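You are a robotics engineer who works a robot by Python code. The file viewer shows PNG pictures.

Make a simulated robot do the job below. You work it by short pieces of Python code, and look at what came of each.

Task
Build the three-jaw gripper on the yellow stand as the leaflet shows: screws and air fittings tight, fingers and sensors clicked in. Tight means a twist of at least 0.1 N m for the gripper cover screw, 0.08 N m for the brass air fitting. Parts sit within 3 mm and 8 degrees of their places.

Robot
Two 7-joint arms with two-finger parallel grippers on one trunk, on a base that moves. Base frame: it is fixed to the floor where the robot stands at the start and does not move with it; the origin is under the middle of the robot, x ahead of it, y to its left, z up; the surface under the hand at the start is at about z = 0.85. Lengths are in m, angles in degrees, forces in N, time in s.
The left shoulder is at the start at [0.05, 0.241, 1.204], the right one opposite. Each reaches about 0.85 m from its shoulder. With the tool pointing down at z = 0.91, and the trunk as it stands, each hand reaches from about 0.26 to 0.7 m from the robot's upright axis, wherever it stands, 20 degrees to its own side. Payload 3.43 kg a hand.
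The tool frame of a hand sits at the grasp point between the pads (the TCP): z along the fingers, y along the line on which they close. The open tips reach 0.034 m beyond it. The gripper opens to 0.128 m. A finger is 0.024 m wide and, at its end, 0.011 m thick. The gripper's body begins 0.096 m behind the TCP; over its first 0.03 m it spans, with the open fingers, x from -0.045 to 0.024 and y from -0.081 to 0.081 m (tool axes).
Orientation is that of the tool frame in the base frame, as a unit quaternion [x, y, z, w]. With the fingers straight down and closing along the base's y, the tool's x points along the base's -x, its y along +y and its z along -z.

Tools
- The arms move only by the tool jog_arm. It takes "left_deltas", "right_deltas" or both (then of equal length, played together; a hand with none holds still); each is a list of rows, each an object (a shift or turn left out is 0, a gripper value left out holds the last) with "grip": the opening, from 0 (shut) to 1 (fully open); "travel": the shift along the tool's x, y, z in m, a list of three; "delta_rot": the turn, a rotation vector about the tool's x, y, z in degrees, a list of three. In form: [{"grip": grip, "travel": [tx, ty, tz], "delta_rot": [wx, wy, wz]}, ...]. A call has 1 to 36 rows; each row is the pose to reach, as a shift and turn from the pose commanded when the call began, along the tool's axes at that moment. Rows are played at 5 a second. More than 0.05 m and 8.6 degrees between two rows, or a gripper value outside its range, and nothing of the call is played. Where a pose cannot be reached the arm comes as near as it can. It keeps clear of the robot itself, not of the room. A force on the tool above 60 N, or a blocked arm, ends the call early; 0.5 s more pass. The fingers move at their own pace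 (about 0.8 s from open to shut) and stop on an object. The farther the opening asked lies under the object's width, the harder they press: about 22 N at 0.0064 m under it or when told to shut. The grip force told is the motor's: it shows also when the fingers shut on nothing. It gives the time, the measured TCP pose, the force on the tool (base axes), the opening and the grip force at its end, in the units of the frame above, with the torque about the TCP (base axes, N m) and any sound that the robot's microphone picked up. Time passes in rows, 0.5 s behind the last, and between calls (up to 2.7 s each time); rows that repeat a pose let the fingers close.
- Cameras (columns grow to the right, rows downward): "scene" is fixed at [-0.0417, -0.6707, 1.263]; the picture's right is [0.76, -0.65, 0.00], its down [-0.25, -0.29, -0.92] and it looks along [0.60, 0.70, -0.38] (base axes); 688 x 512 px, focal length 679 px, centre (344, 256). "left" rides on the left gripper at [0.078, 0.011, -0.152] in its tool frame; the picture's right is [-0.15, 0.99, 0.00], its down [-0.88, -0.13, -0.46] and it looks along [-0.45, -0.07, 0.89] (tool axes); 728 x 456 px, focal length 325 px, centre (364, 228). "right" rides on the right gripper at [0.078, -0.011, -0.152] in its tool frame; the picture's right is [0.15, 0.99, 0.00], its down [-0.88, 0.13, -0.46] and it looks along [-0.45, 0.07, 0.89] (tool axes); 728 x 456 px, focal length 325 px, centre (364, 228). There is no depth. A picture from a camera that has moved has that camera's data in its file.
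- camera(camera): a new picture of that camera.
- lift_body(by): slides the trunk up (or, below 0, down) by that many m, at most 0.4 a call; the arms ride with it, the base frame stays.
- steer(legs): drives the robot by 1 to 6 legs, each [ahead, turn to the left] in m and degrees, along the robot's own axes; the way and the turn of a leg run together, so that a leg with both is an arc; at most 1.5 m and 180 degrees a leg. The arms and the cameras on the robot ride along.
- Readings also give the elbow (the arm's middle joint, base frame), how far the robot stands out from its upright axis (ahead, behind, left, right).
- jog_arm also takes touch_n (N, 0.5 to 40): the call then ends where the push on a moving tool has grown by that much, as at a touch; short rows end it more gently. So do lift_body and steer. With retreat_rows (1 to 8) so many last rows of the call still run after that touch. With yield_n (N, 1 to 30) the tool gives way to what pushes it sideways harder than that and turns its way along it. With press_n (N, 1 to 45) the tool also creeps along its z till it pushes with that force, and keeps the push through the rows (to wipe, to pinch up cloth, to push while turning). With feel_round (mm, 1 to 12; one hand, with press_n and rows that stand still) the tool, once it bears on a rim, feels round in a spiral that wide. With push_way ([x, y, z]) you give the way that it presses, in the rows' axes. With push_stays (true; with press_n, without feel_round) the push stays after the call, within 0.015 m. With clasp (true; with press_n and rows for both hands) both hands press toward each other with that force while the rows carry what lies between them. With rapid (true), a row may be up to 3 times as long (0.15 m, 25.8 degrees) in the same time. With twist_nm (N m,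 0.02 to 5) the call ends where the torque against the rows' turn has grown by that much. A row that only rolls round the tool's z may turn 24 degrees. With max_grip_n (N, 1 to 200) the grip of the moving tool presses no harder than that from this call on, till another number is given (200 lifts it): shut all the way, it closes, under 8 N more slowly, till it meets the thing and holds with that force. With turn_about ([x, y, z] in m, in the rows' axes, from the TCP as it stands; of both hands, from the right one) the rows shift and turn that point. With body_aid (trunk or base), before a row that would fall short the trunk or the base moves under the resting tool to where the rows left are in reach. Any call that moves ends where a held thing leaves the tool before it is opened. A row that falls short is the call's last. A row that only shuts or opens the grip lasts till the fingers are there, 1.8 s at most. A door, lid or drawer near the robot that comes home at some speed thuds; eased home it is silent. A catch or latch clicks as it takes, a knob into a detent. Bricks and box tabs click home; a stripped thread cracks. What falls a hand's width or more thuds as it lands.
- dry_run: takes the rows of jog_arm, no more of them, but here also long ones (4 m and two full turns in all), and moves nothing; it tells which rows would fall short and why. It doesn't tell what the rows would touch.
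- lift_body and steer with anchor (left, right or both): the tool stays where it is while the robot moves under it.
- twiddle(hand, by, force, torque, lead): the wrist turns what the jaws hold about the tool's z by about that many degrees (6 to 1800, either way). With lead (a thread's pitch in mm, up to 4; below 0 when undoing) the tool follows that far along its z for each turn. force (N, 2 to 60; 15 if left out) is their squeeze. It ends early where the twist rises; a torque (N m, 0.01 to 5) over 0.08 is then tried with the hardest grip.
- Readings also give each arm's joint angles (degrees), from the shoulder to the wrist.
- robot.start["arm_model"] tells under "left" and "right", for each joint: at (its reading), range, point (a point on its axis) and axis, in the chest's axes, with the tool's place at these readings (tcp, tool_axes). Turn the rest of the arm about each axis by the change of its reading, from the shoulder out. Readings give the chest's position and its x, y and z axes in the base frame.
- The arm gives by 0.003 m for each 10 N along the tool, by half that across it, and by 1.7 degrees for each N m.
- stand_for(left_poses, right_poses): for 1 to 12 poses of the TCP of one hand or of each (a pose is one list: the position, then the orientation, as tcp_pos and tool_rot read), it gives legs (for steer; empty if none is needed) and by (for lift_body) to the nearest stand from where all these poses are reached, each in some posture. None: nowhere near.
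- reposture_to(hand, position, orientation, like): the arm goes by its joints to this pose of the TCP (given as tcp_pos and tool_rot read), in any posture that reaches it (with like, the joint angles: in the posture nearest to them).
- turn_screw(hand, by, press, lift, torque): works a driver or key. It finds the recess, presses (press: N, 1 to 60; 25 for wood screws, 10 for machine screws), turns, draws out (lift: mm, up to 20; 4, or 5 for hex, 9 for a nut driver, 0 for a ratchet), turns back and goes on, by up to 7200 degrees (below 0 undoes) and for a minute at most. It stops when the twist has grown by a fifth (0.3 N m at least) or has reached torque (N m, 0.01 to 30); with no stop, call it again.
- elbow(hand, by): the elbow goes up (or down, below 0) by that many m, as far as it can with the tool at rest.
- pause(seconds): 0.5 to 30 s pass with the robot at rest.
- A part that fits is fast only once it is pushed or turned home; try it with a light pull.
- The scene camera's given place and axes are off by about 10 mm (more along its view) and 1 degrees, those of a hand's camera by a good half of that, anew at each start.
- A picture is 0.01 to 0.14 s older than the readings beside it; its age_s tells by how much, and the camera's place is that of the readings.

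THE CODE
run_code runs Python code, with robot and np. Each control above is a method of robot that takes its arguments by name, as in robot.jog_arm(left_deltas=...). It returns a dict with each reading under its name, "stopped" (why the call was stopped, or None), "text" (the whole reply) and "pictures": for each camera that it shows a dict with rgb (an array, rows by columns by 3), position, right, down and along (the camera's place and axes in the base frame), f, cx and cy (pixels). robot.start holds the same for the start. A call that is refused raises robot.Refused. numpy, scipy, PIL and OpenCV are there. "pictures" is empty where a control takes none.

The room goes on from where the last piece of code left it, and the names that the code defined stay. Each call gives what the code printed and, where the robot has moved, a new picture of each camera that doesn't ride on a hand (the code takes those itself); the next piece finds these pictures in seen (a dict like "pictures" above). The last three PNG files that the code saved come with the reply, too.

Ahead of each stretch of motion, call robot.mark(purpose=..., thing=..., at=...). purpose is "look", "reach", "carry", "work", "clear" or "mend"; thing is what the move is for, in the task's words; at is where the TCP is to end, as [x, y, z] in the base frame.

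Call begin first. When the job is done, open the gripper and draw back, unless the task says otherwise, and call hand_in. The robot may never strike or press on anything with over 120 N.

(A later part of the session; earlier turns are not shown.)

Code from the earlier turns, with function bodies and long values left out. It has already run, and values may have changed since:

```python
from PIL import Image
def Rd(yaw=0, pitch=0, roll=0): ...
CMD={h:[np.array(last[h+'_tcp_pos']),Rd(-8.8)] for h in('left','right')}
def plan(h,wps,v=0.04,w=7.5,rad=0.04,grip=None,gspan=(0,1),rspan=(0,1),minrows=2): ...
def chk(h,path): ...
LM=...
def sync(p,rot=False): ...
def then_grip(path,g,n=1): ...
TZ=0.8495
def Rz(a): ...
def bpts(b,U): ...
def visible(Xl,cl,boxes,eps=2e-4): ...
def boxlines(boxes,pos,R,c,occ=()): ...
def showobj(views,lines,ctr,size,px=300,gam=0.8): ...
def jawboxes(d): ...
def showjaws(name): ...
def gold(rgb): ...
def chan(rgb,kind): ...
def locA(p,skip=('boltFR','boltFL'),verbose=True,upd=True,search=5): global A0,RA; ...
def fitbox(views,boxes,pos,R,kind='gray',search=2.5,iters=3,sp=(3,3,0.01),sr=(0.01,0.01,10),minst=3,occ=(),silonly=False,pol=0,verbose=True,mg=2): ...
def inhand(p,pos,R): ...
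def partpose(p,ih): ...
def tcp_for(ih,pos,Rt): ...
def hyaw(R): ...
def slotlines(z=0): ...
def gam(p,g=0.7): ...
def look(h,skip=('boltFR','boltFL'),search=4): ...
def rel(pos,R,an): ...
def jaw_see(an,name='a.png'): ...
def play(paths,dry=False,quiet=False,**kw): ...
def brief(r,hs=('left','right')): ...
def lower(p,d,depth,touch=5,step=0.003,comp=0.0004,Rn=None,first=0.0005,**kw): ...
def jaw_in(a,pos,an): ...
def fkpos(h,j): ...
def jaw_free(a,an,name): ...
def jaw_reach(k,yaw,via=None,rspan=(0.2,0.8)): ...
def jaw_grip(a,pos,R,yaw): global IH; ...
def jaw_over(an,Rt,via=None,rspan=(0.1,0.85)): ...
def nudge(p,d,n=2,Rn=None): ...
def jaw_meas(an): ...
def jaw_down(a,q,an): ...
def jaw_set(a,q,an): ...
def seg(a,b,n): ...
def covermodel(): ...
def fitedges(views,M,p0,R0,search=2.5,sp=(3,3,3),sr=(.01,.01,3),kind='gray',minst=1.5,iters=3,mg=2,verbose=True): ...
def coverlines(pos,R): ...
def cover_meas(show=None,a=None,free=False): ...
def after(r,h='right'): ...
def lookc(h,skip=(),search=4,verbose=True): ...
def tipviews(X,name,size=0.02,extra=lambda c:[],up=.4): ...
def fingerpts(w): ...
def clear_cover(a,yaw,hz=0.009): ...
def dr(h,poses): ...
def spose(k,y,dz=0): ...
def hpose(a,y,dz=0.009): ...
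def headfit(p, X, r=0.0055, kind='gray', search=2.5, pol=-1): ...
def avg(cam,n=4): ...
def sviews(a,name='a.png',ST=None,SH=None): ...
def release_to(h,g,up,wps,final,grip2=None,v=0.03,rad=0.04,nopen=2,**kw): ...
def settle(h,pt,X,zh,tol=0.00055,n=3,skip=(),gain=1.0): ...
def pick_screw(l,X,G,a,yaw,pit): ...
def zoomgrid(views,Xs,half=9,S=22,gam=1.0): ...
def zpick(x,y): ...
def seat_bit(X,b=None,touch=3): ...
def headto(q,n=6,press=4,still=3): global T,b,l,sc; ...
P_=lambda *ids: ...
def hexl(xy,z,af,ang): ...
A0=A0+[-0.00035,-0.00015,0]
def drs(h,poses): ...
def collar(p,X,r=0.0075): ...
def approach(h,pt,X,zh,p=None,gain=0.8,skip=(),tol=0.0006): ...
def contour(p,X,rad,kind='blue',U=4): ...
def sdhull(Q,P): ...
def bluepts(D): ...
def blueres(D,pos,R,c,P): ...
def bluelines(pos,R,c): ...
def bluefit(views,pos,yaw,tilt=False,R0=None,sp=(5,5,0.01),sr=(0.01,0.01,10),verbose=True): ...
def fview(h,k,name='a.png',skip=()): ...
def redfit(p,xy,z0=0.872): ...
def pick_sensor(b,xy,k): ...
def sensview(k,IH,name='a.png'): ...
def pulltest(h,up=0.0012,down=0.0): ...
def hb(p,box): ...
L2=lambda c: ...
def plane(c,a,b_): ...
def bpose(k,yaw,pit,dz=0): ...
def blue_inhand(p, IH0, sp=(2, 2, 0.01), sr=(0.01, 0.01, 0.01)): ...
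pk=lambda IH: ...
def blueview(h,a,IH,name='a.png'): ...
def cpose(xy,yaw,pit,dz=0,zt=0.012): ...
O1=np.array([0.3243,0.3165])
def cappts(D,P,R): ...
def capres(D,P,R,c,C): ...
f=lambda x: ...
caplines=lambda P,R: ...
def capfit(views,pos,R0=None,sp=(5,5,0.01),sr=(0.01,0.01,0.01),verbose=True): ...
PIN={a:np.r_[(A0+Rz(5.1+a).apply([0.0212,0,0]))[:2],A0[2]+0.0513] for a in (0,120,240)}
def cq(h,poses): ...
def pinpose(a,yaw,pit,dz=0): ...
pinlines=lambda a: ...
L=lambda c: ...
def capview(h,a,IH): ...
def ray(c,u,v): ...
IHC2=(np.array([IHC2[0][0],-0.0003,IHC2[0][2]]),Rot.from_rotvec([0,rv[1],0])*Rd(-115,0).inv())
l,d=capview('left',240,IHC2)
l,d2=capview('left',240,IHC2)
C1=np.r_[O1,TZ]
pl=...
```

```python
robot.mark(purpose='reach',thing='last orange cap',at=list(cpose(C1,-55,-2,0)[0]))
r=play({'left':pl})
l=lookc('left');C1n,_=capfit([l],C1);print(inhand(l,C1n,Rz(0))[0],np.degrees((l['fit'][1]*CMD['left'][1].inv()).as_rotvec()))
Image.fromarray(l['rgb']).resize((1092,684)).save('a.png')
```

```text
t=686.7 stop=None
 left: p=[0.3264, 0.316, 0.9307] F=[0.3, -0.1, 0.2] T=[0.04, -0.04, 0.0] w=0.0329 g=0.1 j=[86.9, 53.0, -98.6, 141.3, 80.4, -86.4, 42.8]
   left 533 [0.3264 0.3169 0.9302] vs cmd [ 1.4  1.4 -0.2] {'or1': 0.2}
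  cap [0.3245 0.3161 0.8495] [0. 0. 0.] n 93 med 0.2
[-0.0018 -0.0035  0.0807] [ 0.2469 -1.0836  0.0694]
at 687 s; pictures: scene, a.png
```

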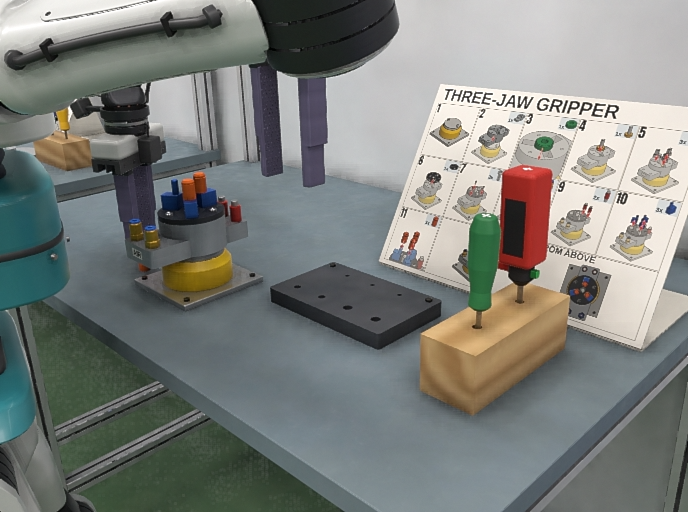

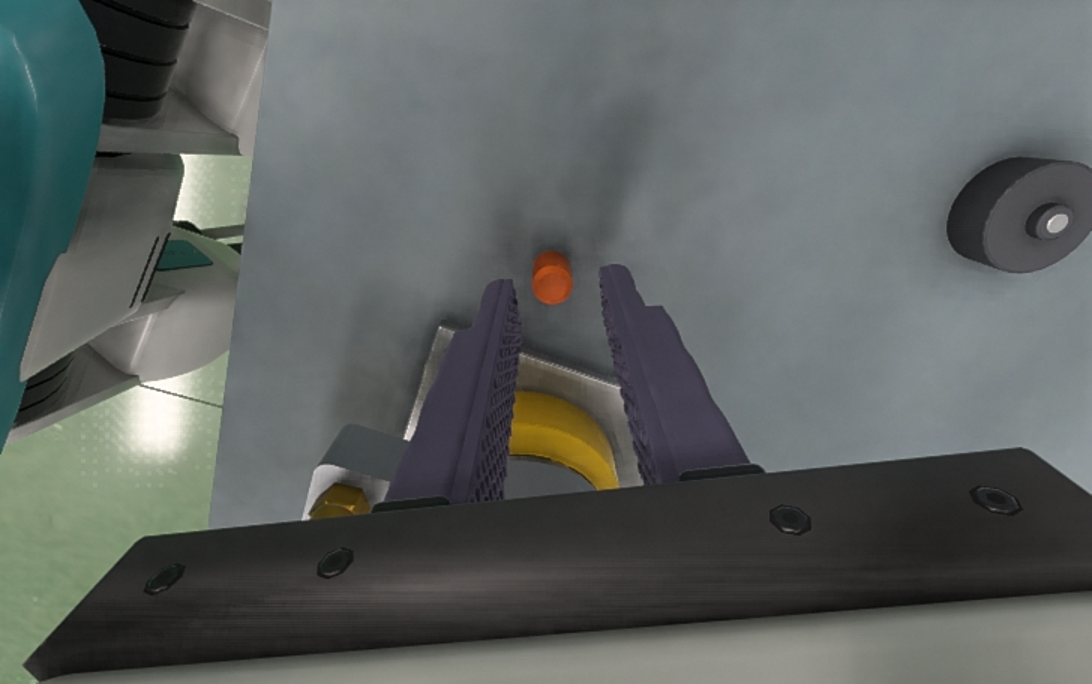

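```python
LM.pop('or1',None)
sync(l,rot=True)
g1=cpose(C1n,-55,-2,0.0005)
pl=then_grip(plan('left',[cpose(C1n,-55,-2,0.02)[0],g1],v=0.008,rspan=(0,0.5))+[(*g1,None)],0.0,2)
r=play({'left':pl})
l=lookc('left');Cl,Rl=capfit([l],C1n);IHC1=inhand(l,Cl,Rl);print(IHC1[0],np.degrees((l['fit'][1]*g1[1].inv()).as_rotvec()))
rv=(IHC1[1]*Rd(-55,0)).as_rotvec();print('in-hand tilt about tool axes',np.degrees(rv))
Image.fromarray(showobj([l],lambda c:caplines(Cl,Rl),Cl+[0,0,.014],0.03,px=500)).save('a.png')
```

```text
t=689.0 stop=None
 left: p=[0.3273, 0.3154, 0.8956] F=[-0.1, -0.3, 0.2] T=[-0.02, 0.02, 0.01] w=0.017 g=21.8 j=[82.0, 52.2, -101.8, 138.6, 74.5, -83.5, 41.8]
   left 534 [0.327  0.316  0.8952] vs cmd [ 1.8  0.8 -0.8] {}
  cap [0.3259 0.3169 0.8495] [0. 0. 0.] n 68 med 0.35
[-0.0004 -0.0004  0.0457] [0.2455 0.0862 0.074 ]
in-hand tilt about tool axes [ 0.0684 -2.2496  0.0752]
at 689 s; pictures: scene, a.png
```

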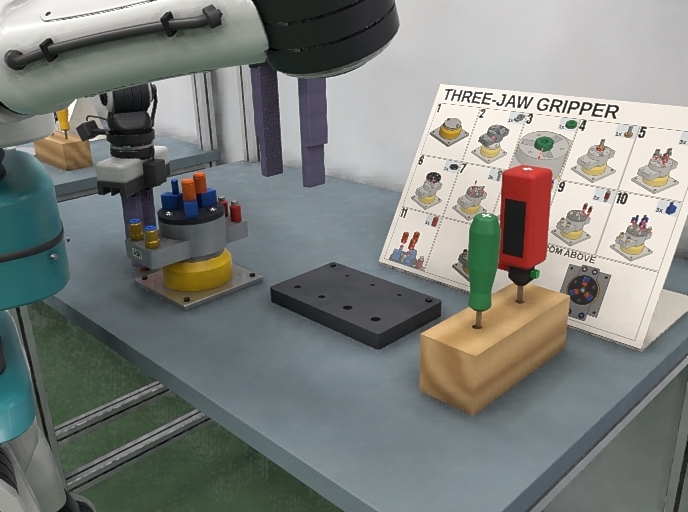

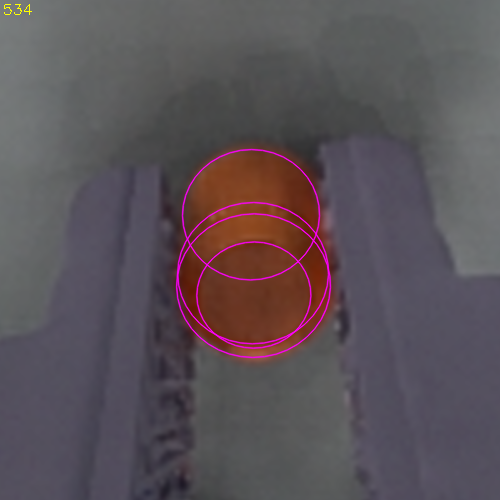

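```python
sync(l);Rl_=Rd(-55,-2);tl=PIN[120]+[0,0,0.010]-Rl_.apply(IHC1[0])
robot.mark(purpose='carry',thing='last orange cap to the last pin',at=list(tl))
p0=CMD['left'][0]
pl=plan('left',[p0+[0.001,-0.003,0.10],[0.331,0.30,1.088],tl+[-0.001,0.005,0.024],(tl,Rl_)],v=0.022,rad=0.04)
print(len(pl));chk('left',pl);print([np.round(a[0],3) for a in pl[-10:]])
r=play({'left':pl})
l=lookc('left');Cn,Rn=partpose(l,IHC1);Cf,Rf=capfit([l],Cn,Rn,sp=(2,2,.01));print((Cf-Cn)*1000)
l,d=capview('left',120,IHC1)
```

```text
16
ik worst mm 0.2 min [  83.   32. -101.  123.   77.  -99.   42.] max [107.  53. -81. 141. 114. -84.  46.] end [105.  32. -84. 123. 109. -96.  46.]
[array([0.329, 0.31 , 1.011]), array([0.329, 0.308, 1.033]), array([0.33 , 0.304, 1.054]), array([0.332, 0.296, 1.074]), array([0.337, 0.28 , 1.086]), array([0.342, 0.259, 1.089]), array([0.348, 0.238, 1.088]), array([0.351, 0.225, 1.08 ]), array([0.352, 0.223, 1.07 ]), array([0.352, 0.222, 1.066])]
t=692.5 stop=None
 left: p=[0.3511, 0.2204, 1.0652] F=[-0.5, 0.0, 0.3] T=[0.03, -0.01, 0.0] w=0.017 g=22.0 j=[104.8, 32.0, -85.2, 123.2, 109.1, -95.1, 46.3]
   left 535 [0.3514 0.2208 1.0657] vs cmd [-0.5 -1.3 -0.8] {'boltNL': 0.0, 'boltFL': 0.0}
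  cap [0.3506 0.2215 1.0199] [-0.   0.1 -0.1] n 109 med 0.7
[ 0.3823 -0.2137  0.0003]
   left 536 [0.3514 0.2208 1.0657] vs cmd [-0.5 -1.3 -0.8] {'boltNL': 0.0, 'boltFL': 0.0}
cap - pin [-0.63 -1.14  9.22] [-0.05  0.09]
at 693 s; pictures: scene, a.png
```

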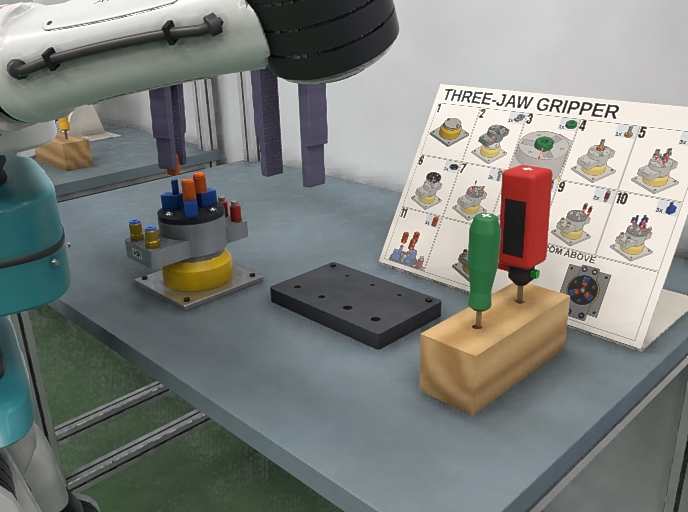

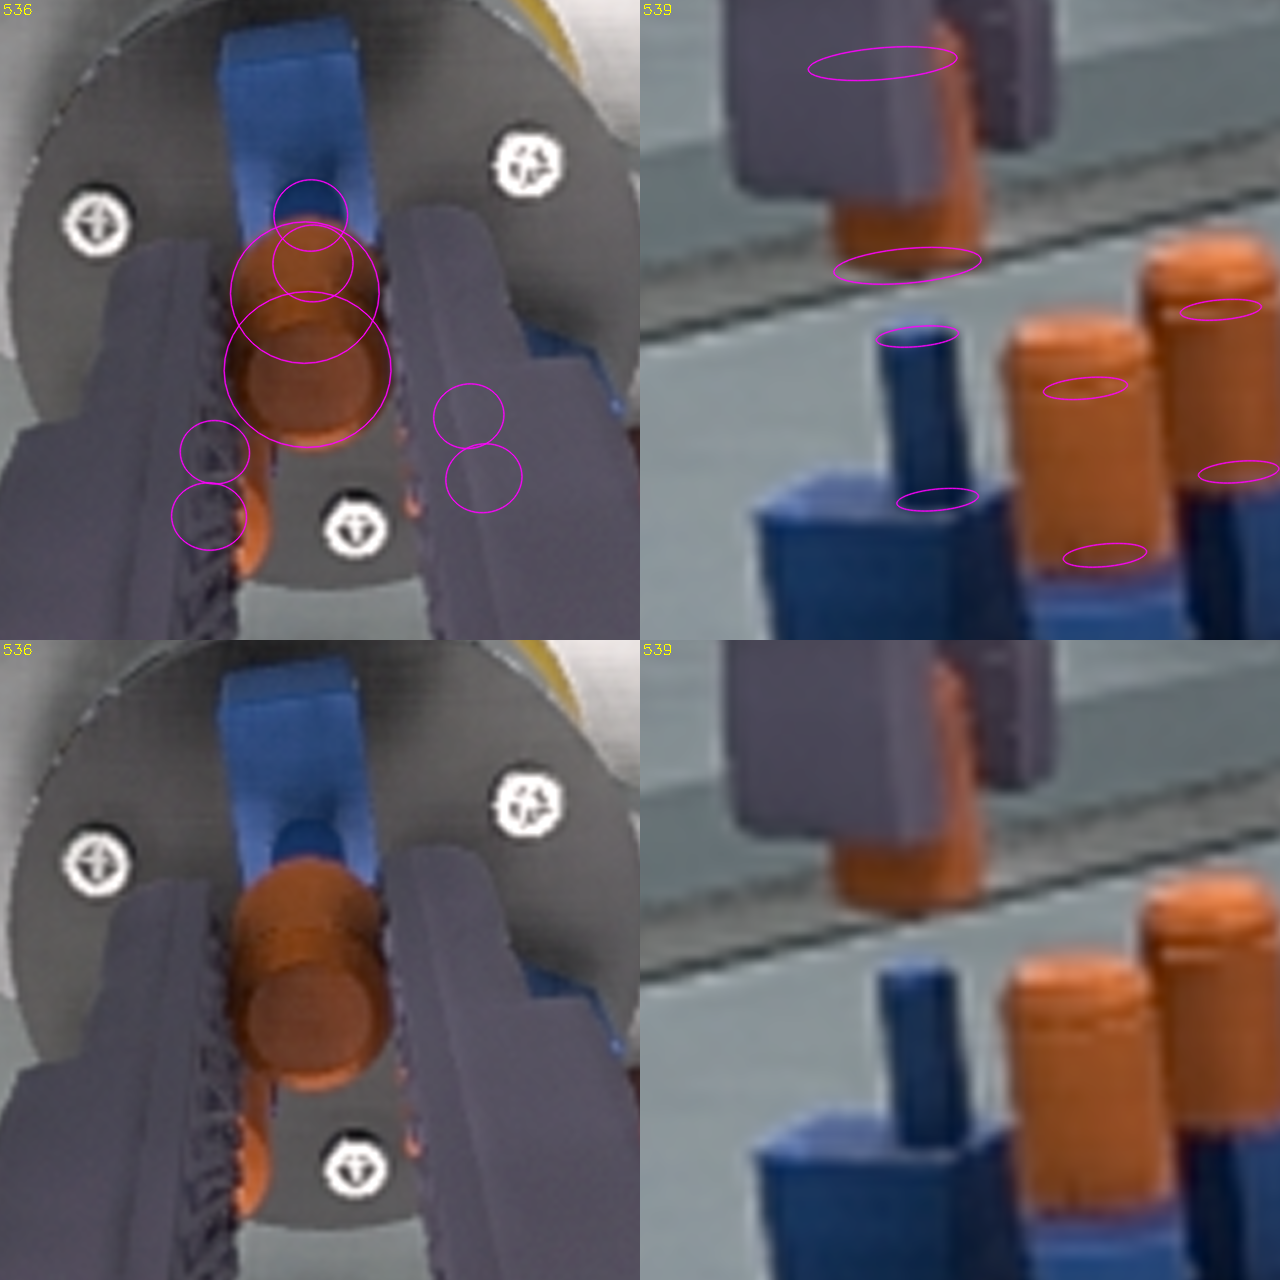

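```python
IHC1=(IHC1[0]+[0,0.0004,0],IHC1[1])
Cn,Rn=partpose(l,IHC1);dd=PIN[120]+[0,0,0.003]-Cn;dd[:2]*=0.5;sync(l);print(dd*1000)
r=play({'left':plan('left',[CMD['left'][0]+dd],v=0.003,minrows=3)},quiet=True)
l,d=capview('left',120,IHC1)
```

```text
[ 0.1529  0.4547 -6.2163]
   left 540 [0.3519 0.2212 1.0612] vs cmd [ 0.4 -0.1  1.7] {'boltNL': 0.1, 'boltFL': 0.1}
cap - pin [ 0.26 -0.58  4.72] [-0.02  0.09]
at 694 s; pictures: scene, a.png
```

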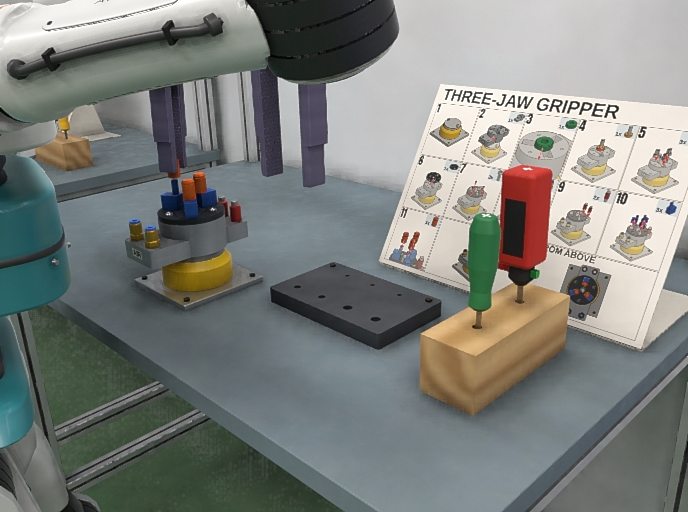

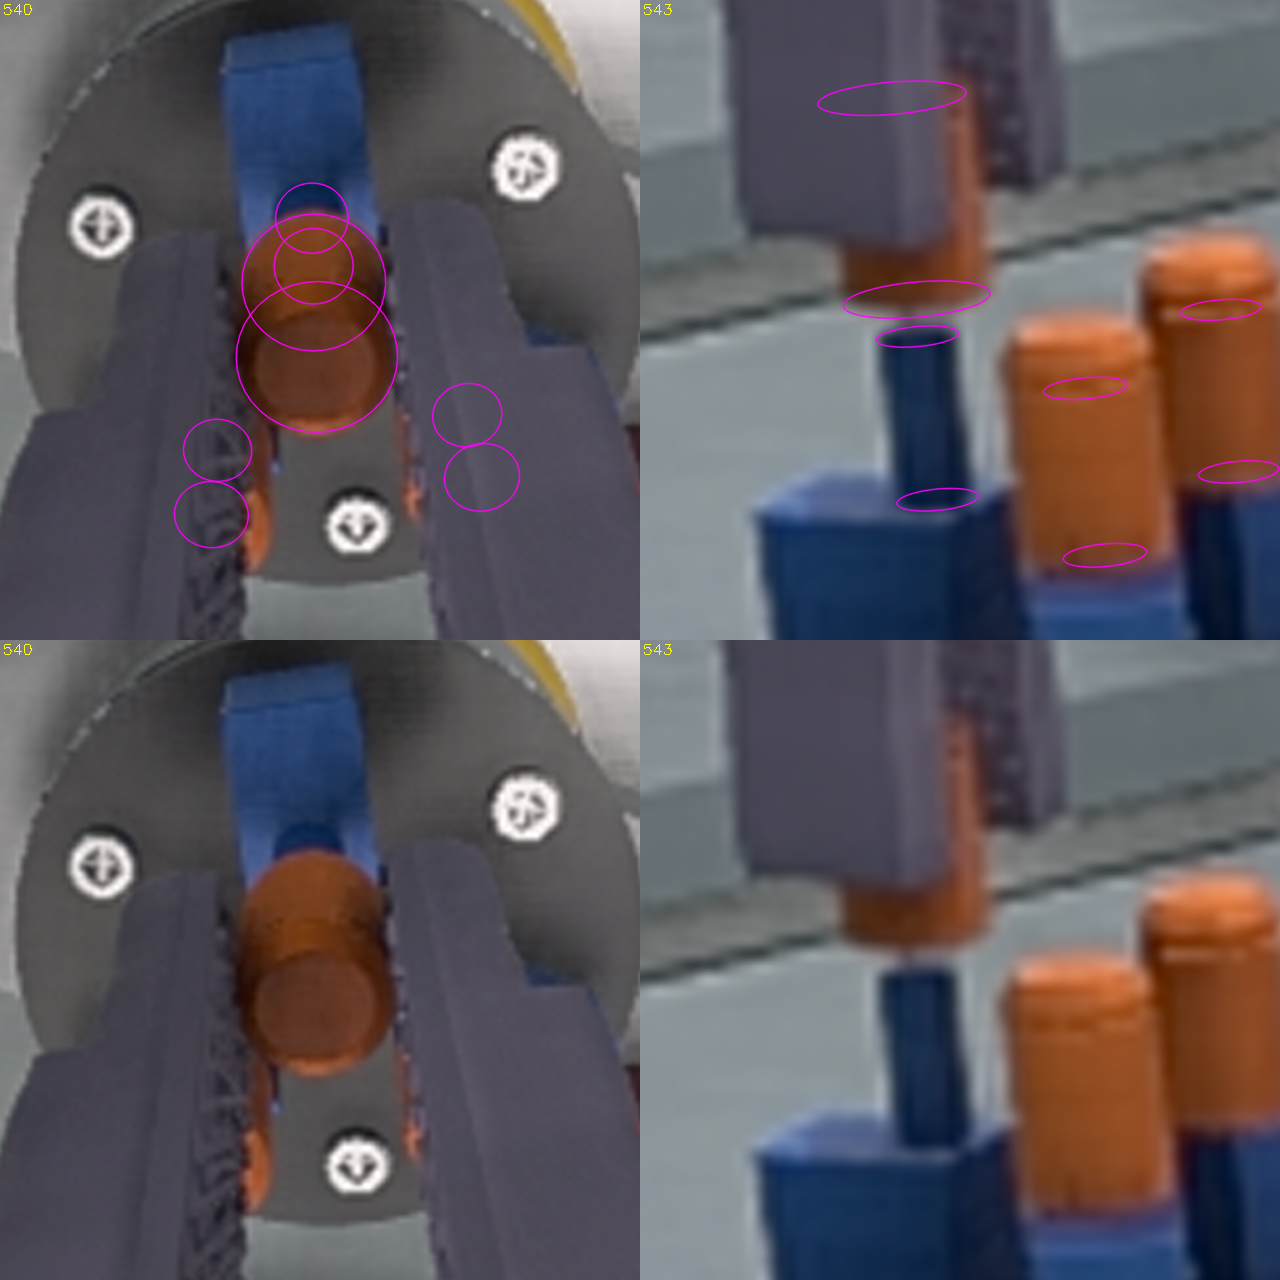

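```python
robot.mark(purpose='work',thing='push last orange cap onto its pin',at=list(PIN[120]+[0,0,0.025]))
r=lower(l,d*0.3,-d[2]+0.026,touch=7,step=0.002,comp=0,first=0.0005)
l,d2=capview('left',120,IHC1)
```

```text
shift mm [-0.08  0.17  0.  ]
t=695.4 stop=stopped in row 7 (left hand): the force on the tool changed by as much as was asked; the commanded pose now lies on the row's line, as far along as the tool got
 left: p=[0.3505, 0.2215, 1.0546] F=[0.7, -0.5, -0.9] T=[0.01, 0.02, 0.0] w=0.017 g=21.9 j=[103.9, 32.4, -86.9, 124.5, 107.0, -93.3, 46.8]
   left 544 [0.3504 0.2216 1.0546] vs cmd [-1.5  0.2 -0. ] {'boltNL': 0.1, 'boltFL': 0.1}
cap - pin [-1.06 -0.23 -1.87] [-0.12 -0.17]
at 695 s; pictures: scene, a.png
```

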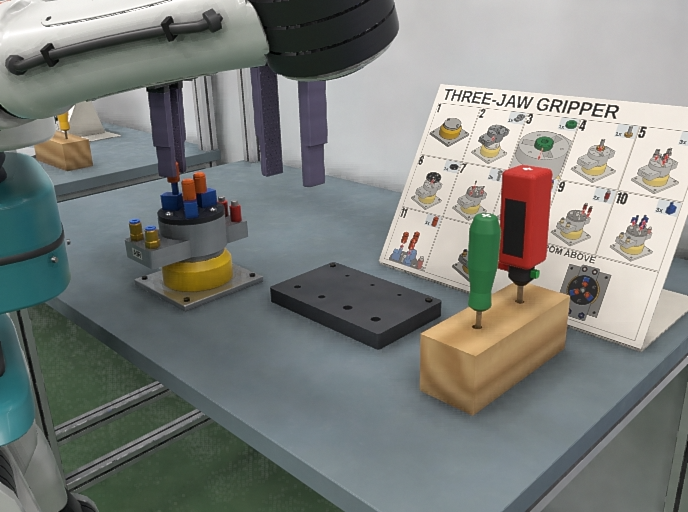

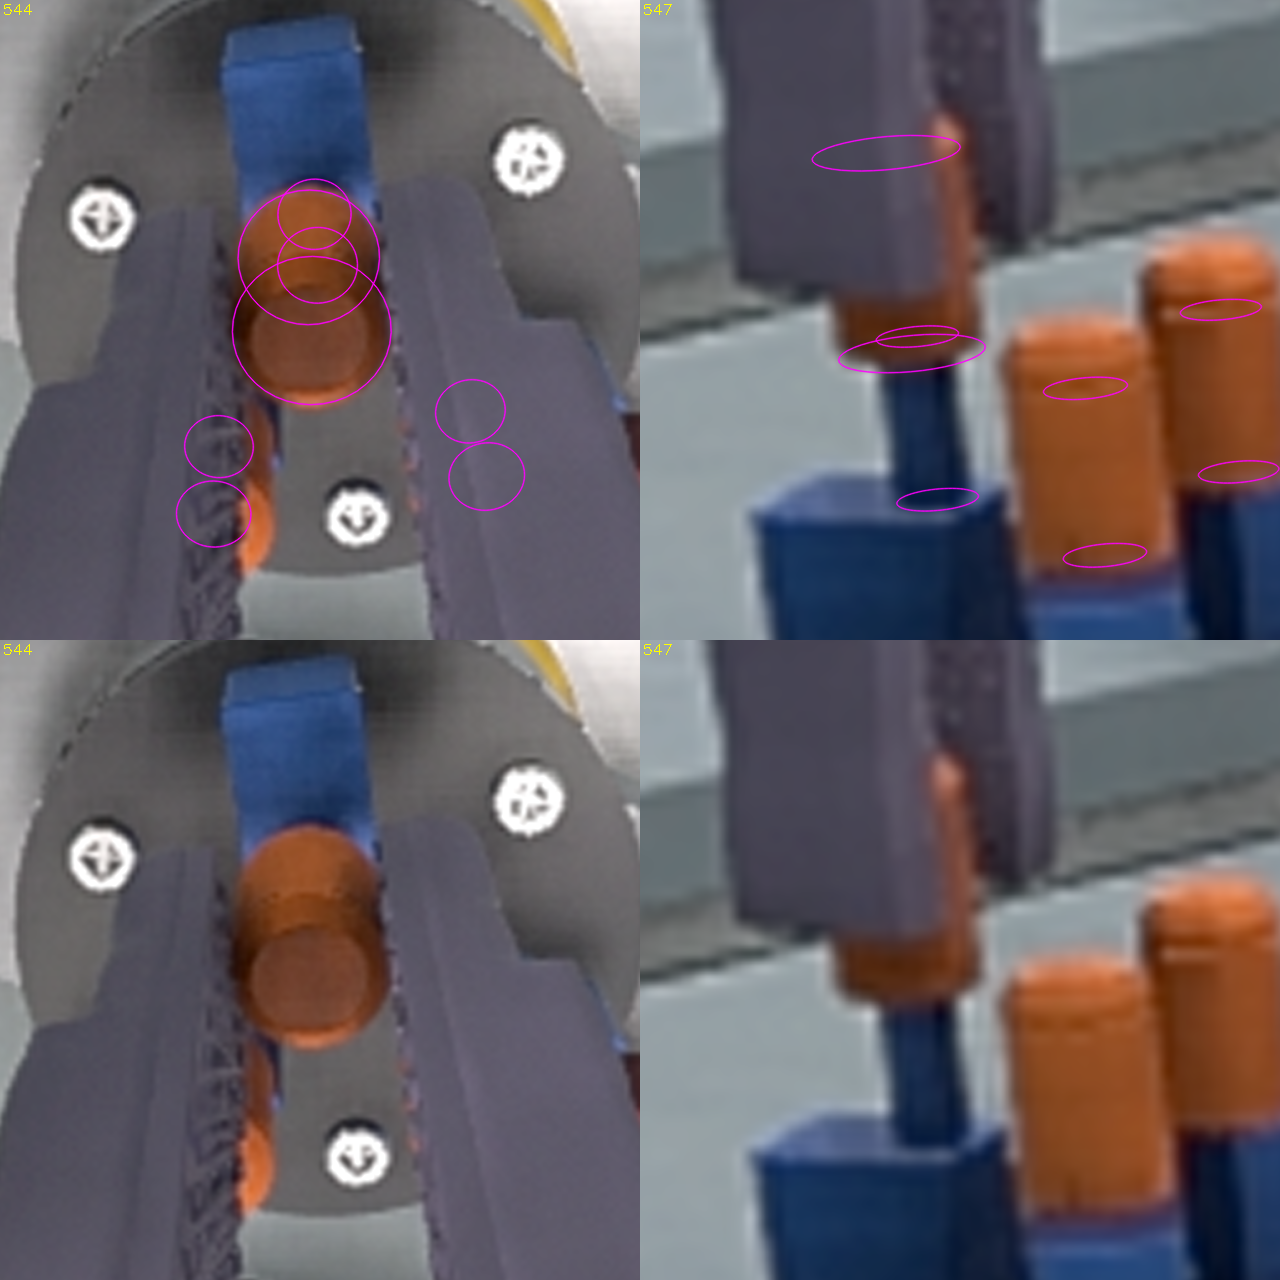

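```python
sync(l);p1=CMD['left'][0]+[0.0007,0.0001,0];Rr=CMD['left'][1]
zs=np.r_[0,0.0005,np.arange(0.002,0.0245,0.002)]
r=play({'left':[(p1-[0,0,z],Rr,None) for z in zs]},touch_n=8)
l,d2=capview('left',120,IHC1)
```

```text
t=699.0 stop=stopped in row 14 (left hand): the force on the tool changed by as much as was asked; the commanded pose now lies on the row's line, as far along as the tool got
 left: p=[0.3513, 0.2209, 1.0359] F=[0.2, 0.2, 1.0] T=[0.02, 0.0, 0.01] w=0.017 g=22.2 j=[101.8, 32.5, -88.7, 125.4, 103.9, -91.9, 47.1]
   left 548 [0.351  0.2218 1.0355] vs cmd [-0.1  0.2 -0.4] {'boltNL': 0.1, 'boltFL': 0.1}
cap - pin [ -0.45  -0.04 -21.01] [-0.21 -0.22]
at 699 s; pictures: scene, a.png
```

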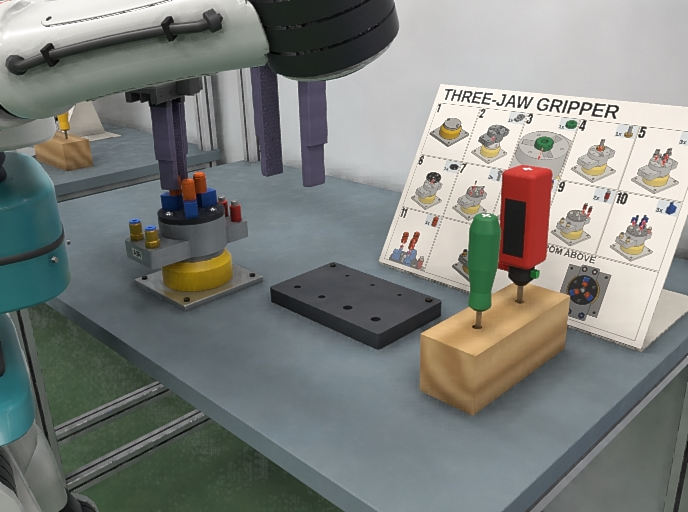

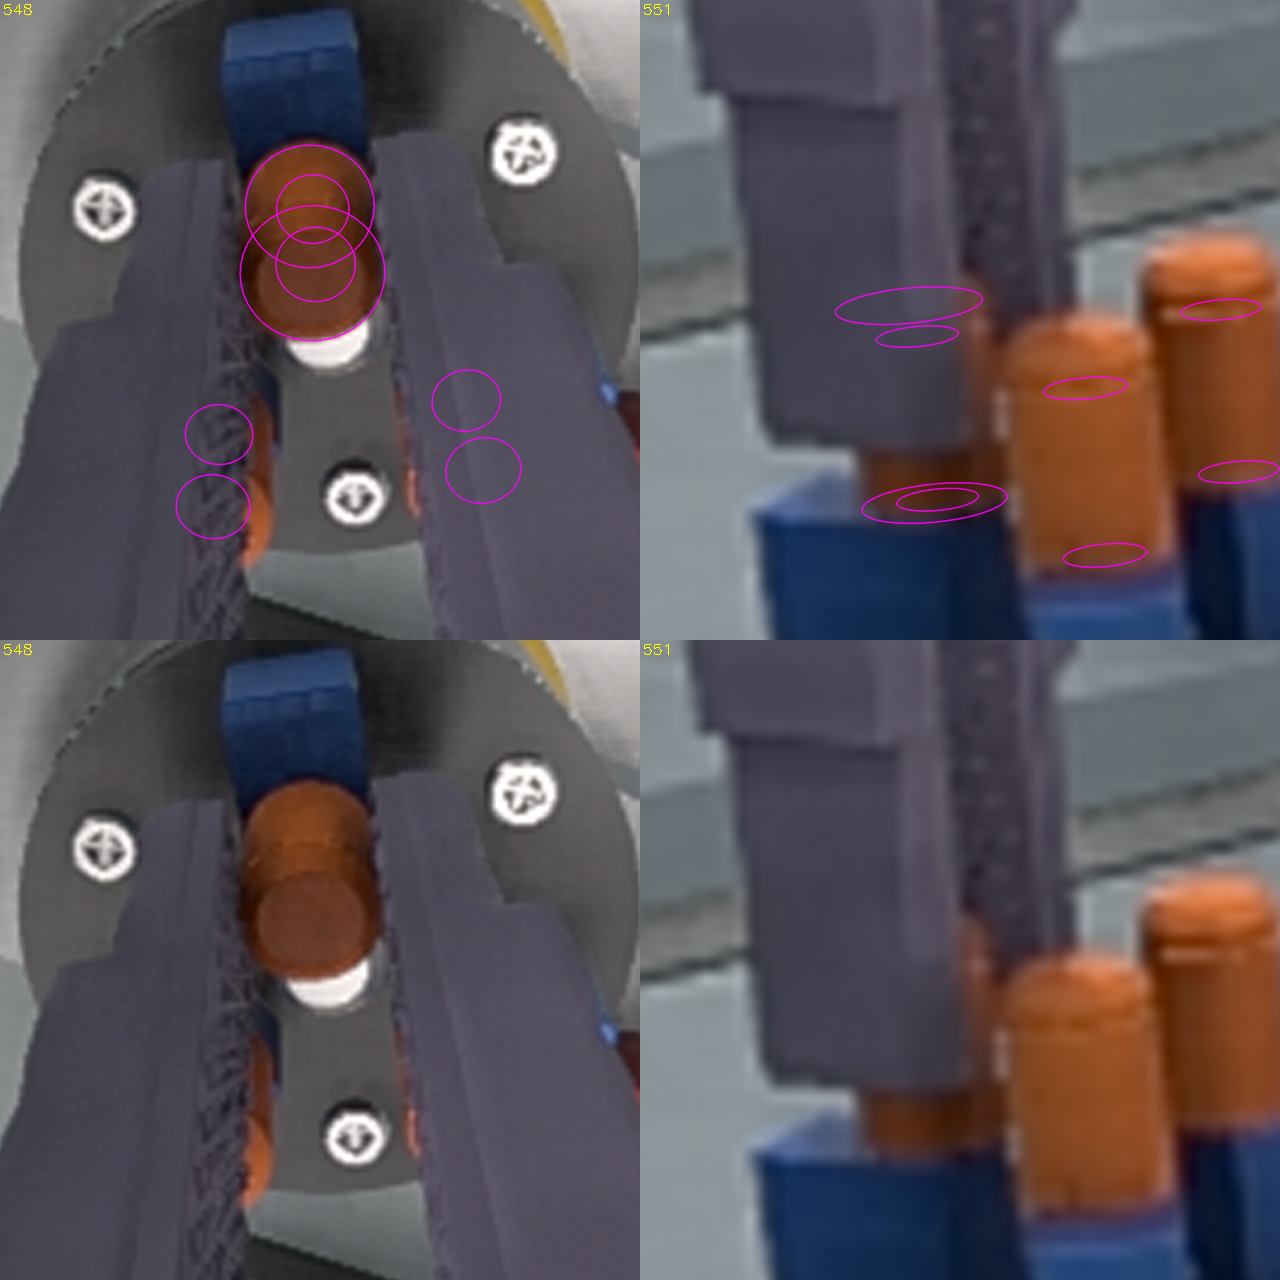

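```python
robot.mark(purpose='clear',thing='let go of last cap and draw back',at=[0.385,0.345,1.12])
sync(l)
pl=release_to('left',0.027/0.128,[0.004,0.016,0.036],[[0.354,0.23,1.105]],(np.array([0.385,0.345,1.12]),Rd(-95,0)),grip2=0.9,v=0.025,rad=0.03,rspan=(0.15,1))
chk('left',pl)
r=play({'left':pl})
l=lookc('left');b=lookc('right');sc=avg('scene',6)
ctr=np.r_[A0[:2],0.965]
Image.fromarray(np.hstack([showobj([l],lambda c:[],ctr,0.11,px=700),showobj([sc],lambda c:[],ctr-[0,0,.02],0.11,px=700)])).save('a.png')
Image.fromarray(np.vstack([l['rgb'],b['rgb']])).save('b.png')
```

```text
ik worst mm 0.1 min [ 102.   32.  -88.  122.  105. -108.  -13.] max [108.  56. -73. 125. 114. -92.  47.] end [ 104.   56.  -73.  125.  114. -108.  -13.]
t=702.5 stop=None
 left: p=[0.3867, 0.343, 1.1186] F=[-0.3, -0.1, -0.3] T=[0.02, 0.03, 0.02] w=0.1152 g=0.2 j=[107.1, 56.8, -78.1, 125.0, 113.3, -105.5, -14.0]
   left 552 [0.3872 0.3433 1.1187] vs cmd [ 2.2 -1.7 -1.3] {'boltNL': 0.1, 'boltFL': 0.1}
   right 553 [ 0.3584 -0.0718  1.1021] vs cmd [ 3.4 -1.8  2.1] {'boltNR': 0.2, 'boltFR': 0.2, 'trR': 0.1}
at 702 s; pictures: scene, a.png, b.png
```

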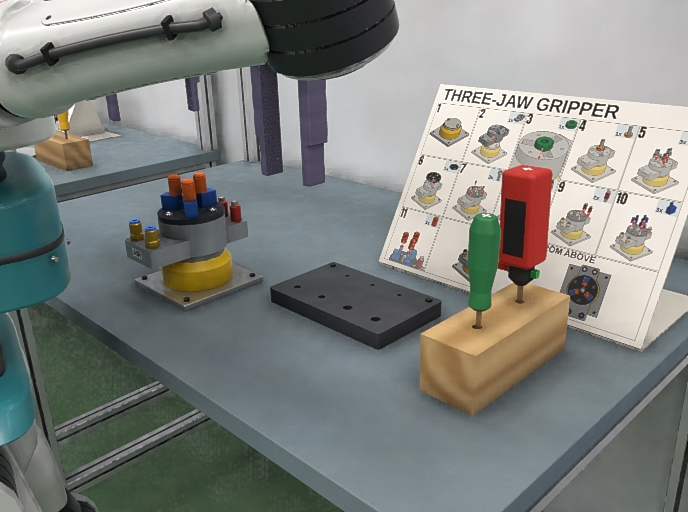

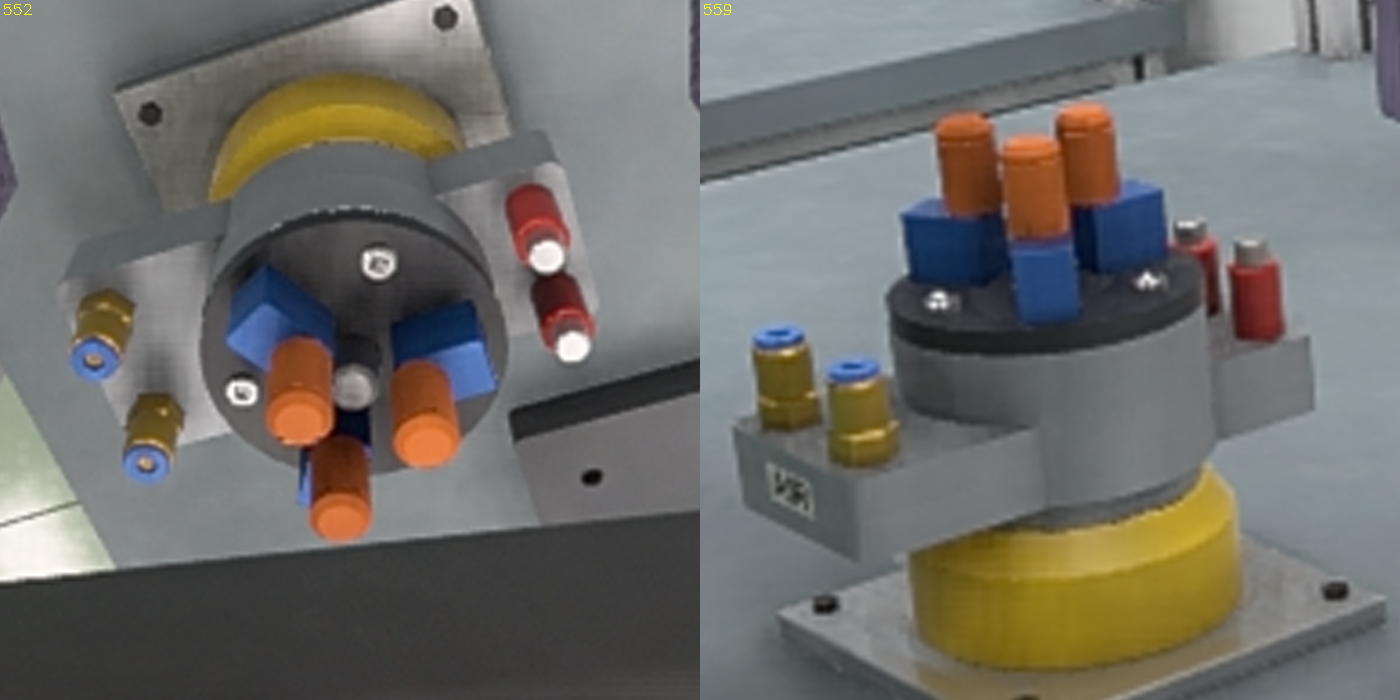

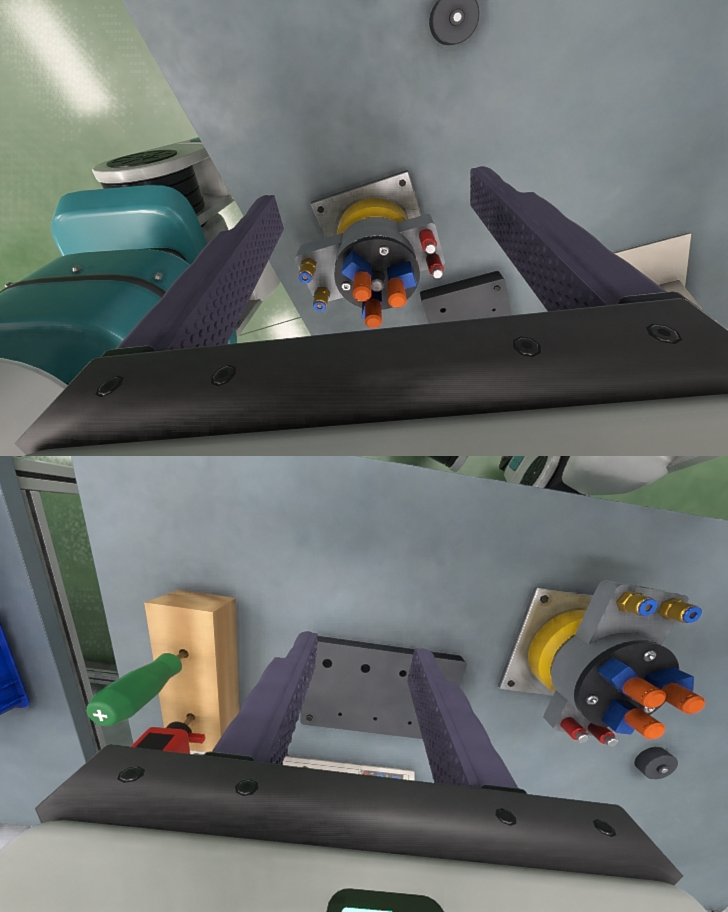

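```python
s0=robot.start['pictures']['scene']['rgb']
Image.fromarray(np.hstack([s0,np.uint8(sc['rgb'])])).save('a.png')
L=lambda c:sum([caplines(PIN[a]+[-0.0004,0,-0.0207],Rz(0))[::3] for a in PIN],[])
Image.fromarray(showobj([sc,l,b],L,np.r_[A0[:2],1.0],0.045,px=500)).save('b.png')
```

```text
at 702 s; pictures: a.png, b.png
```

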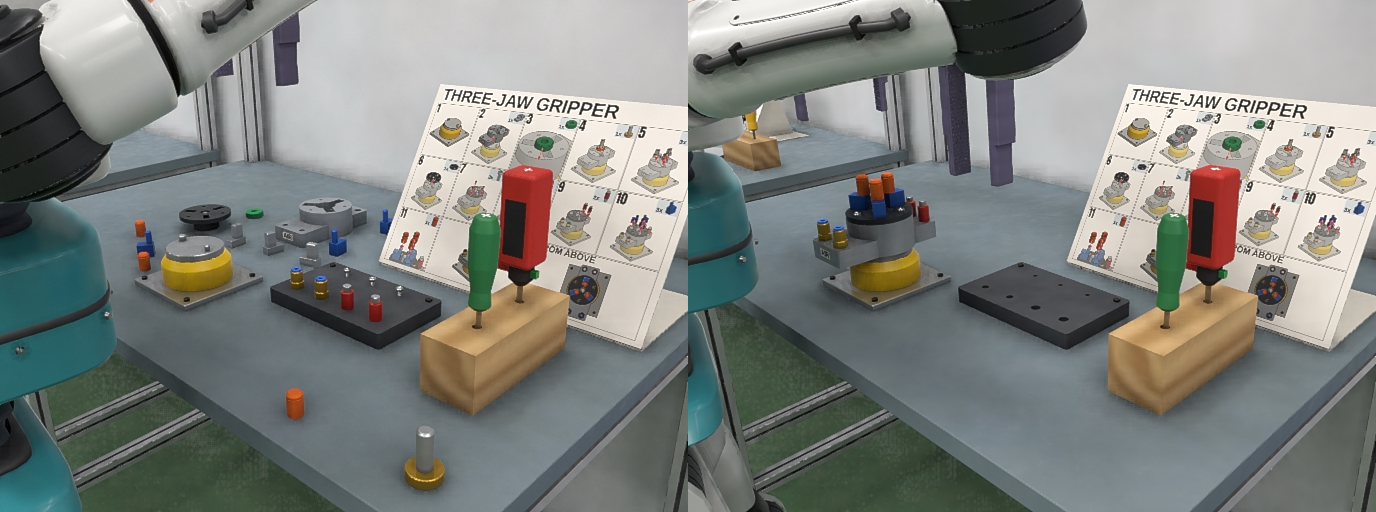

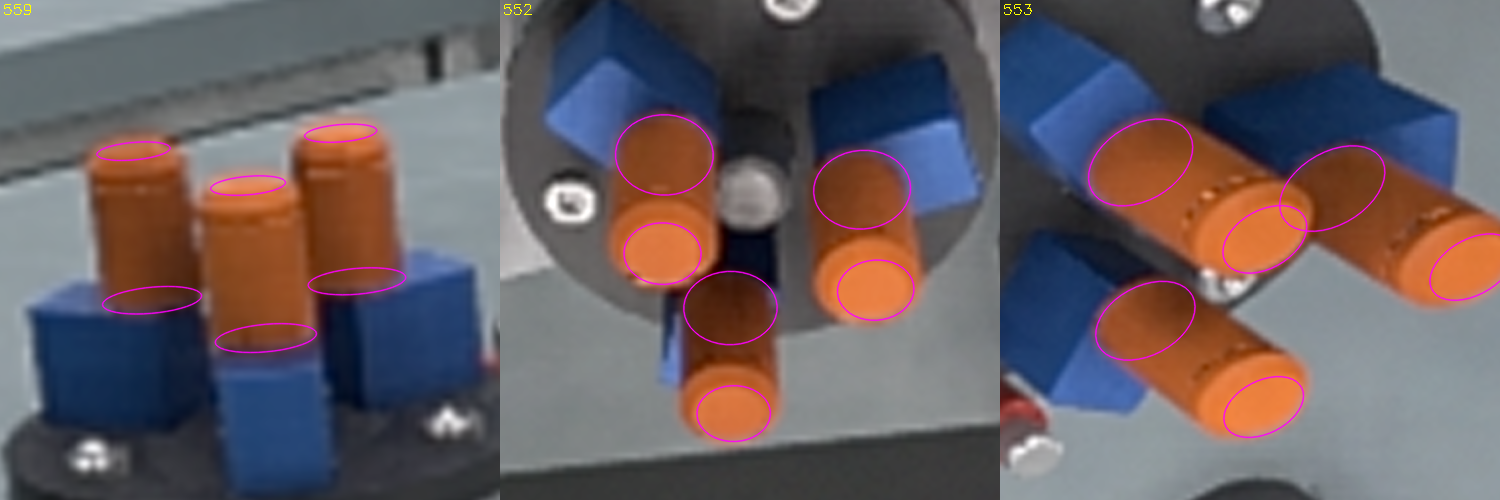

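Request:
hand_in()

```text
Handed in.
```

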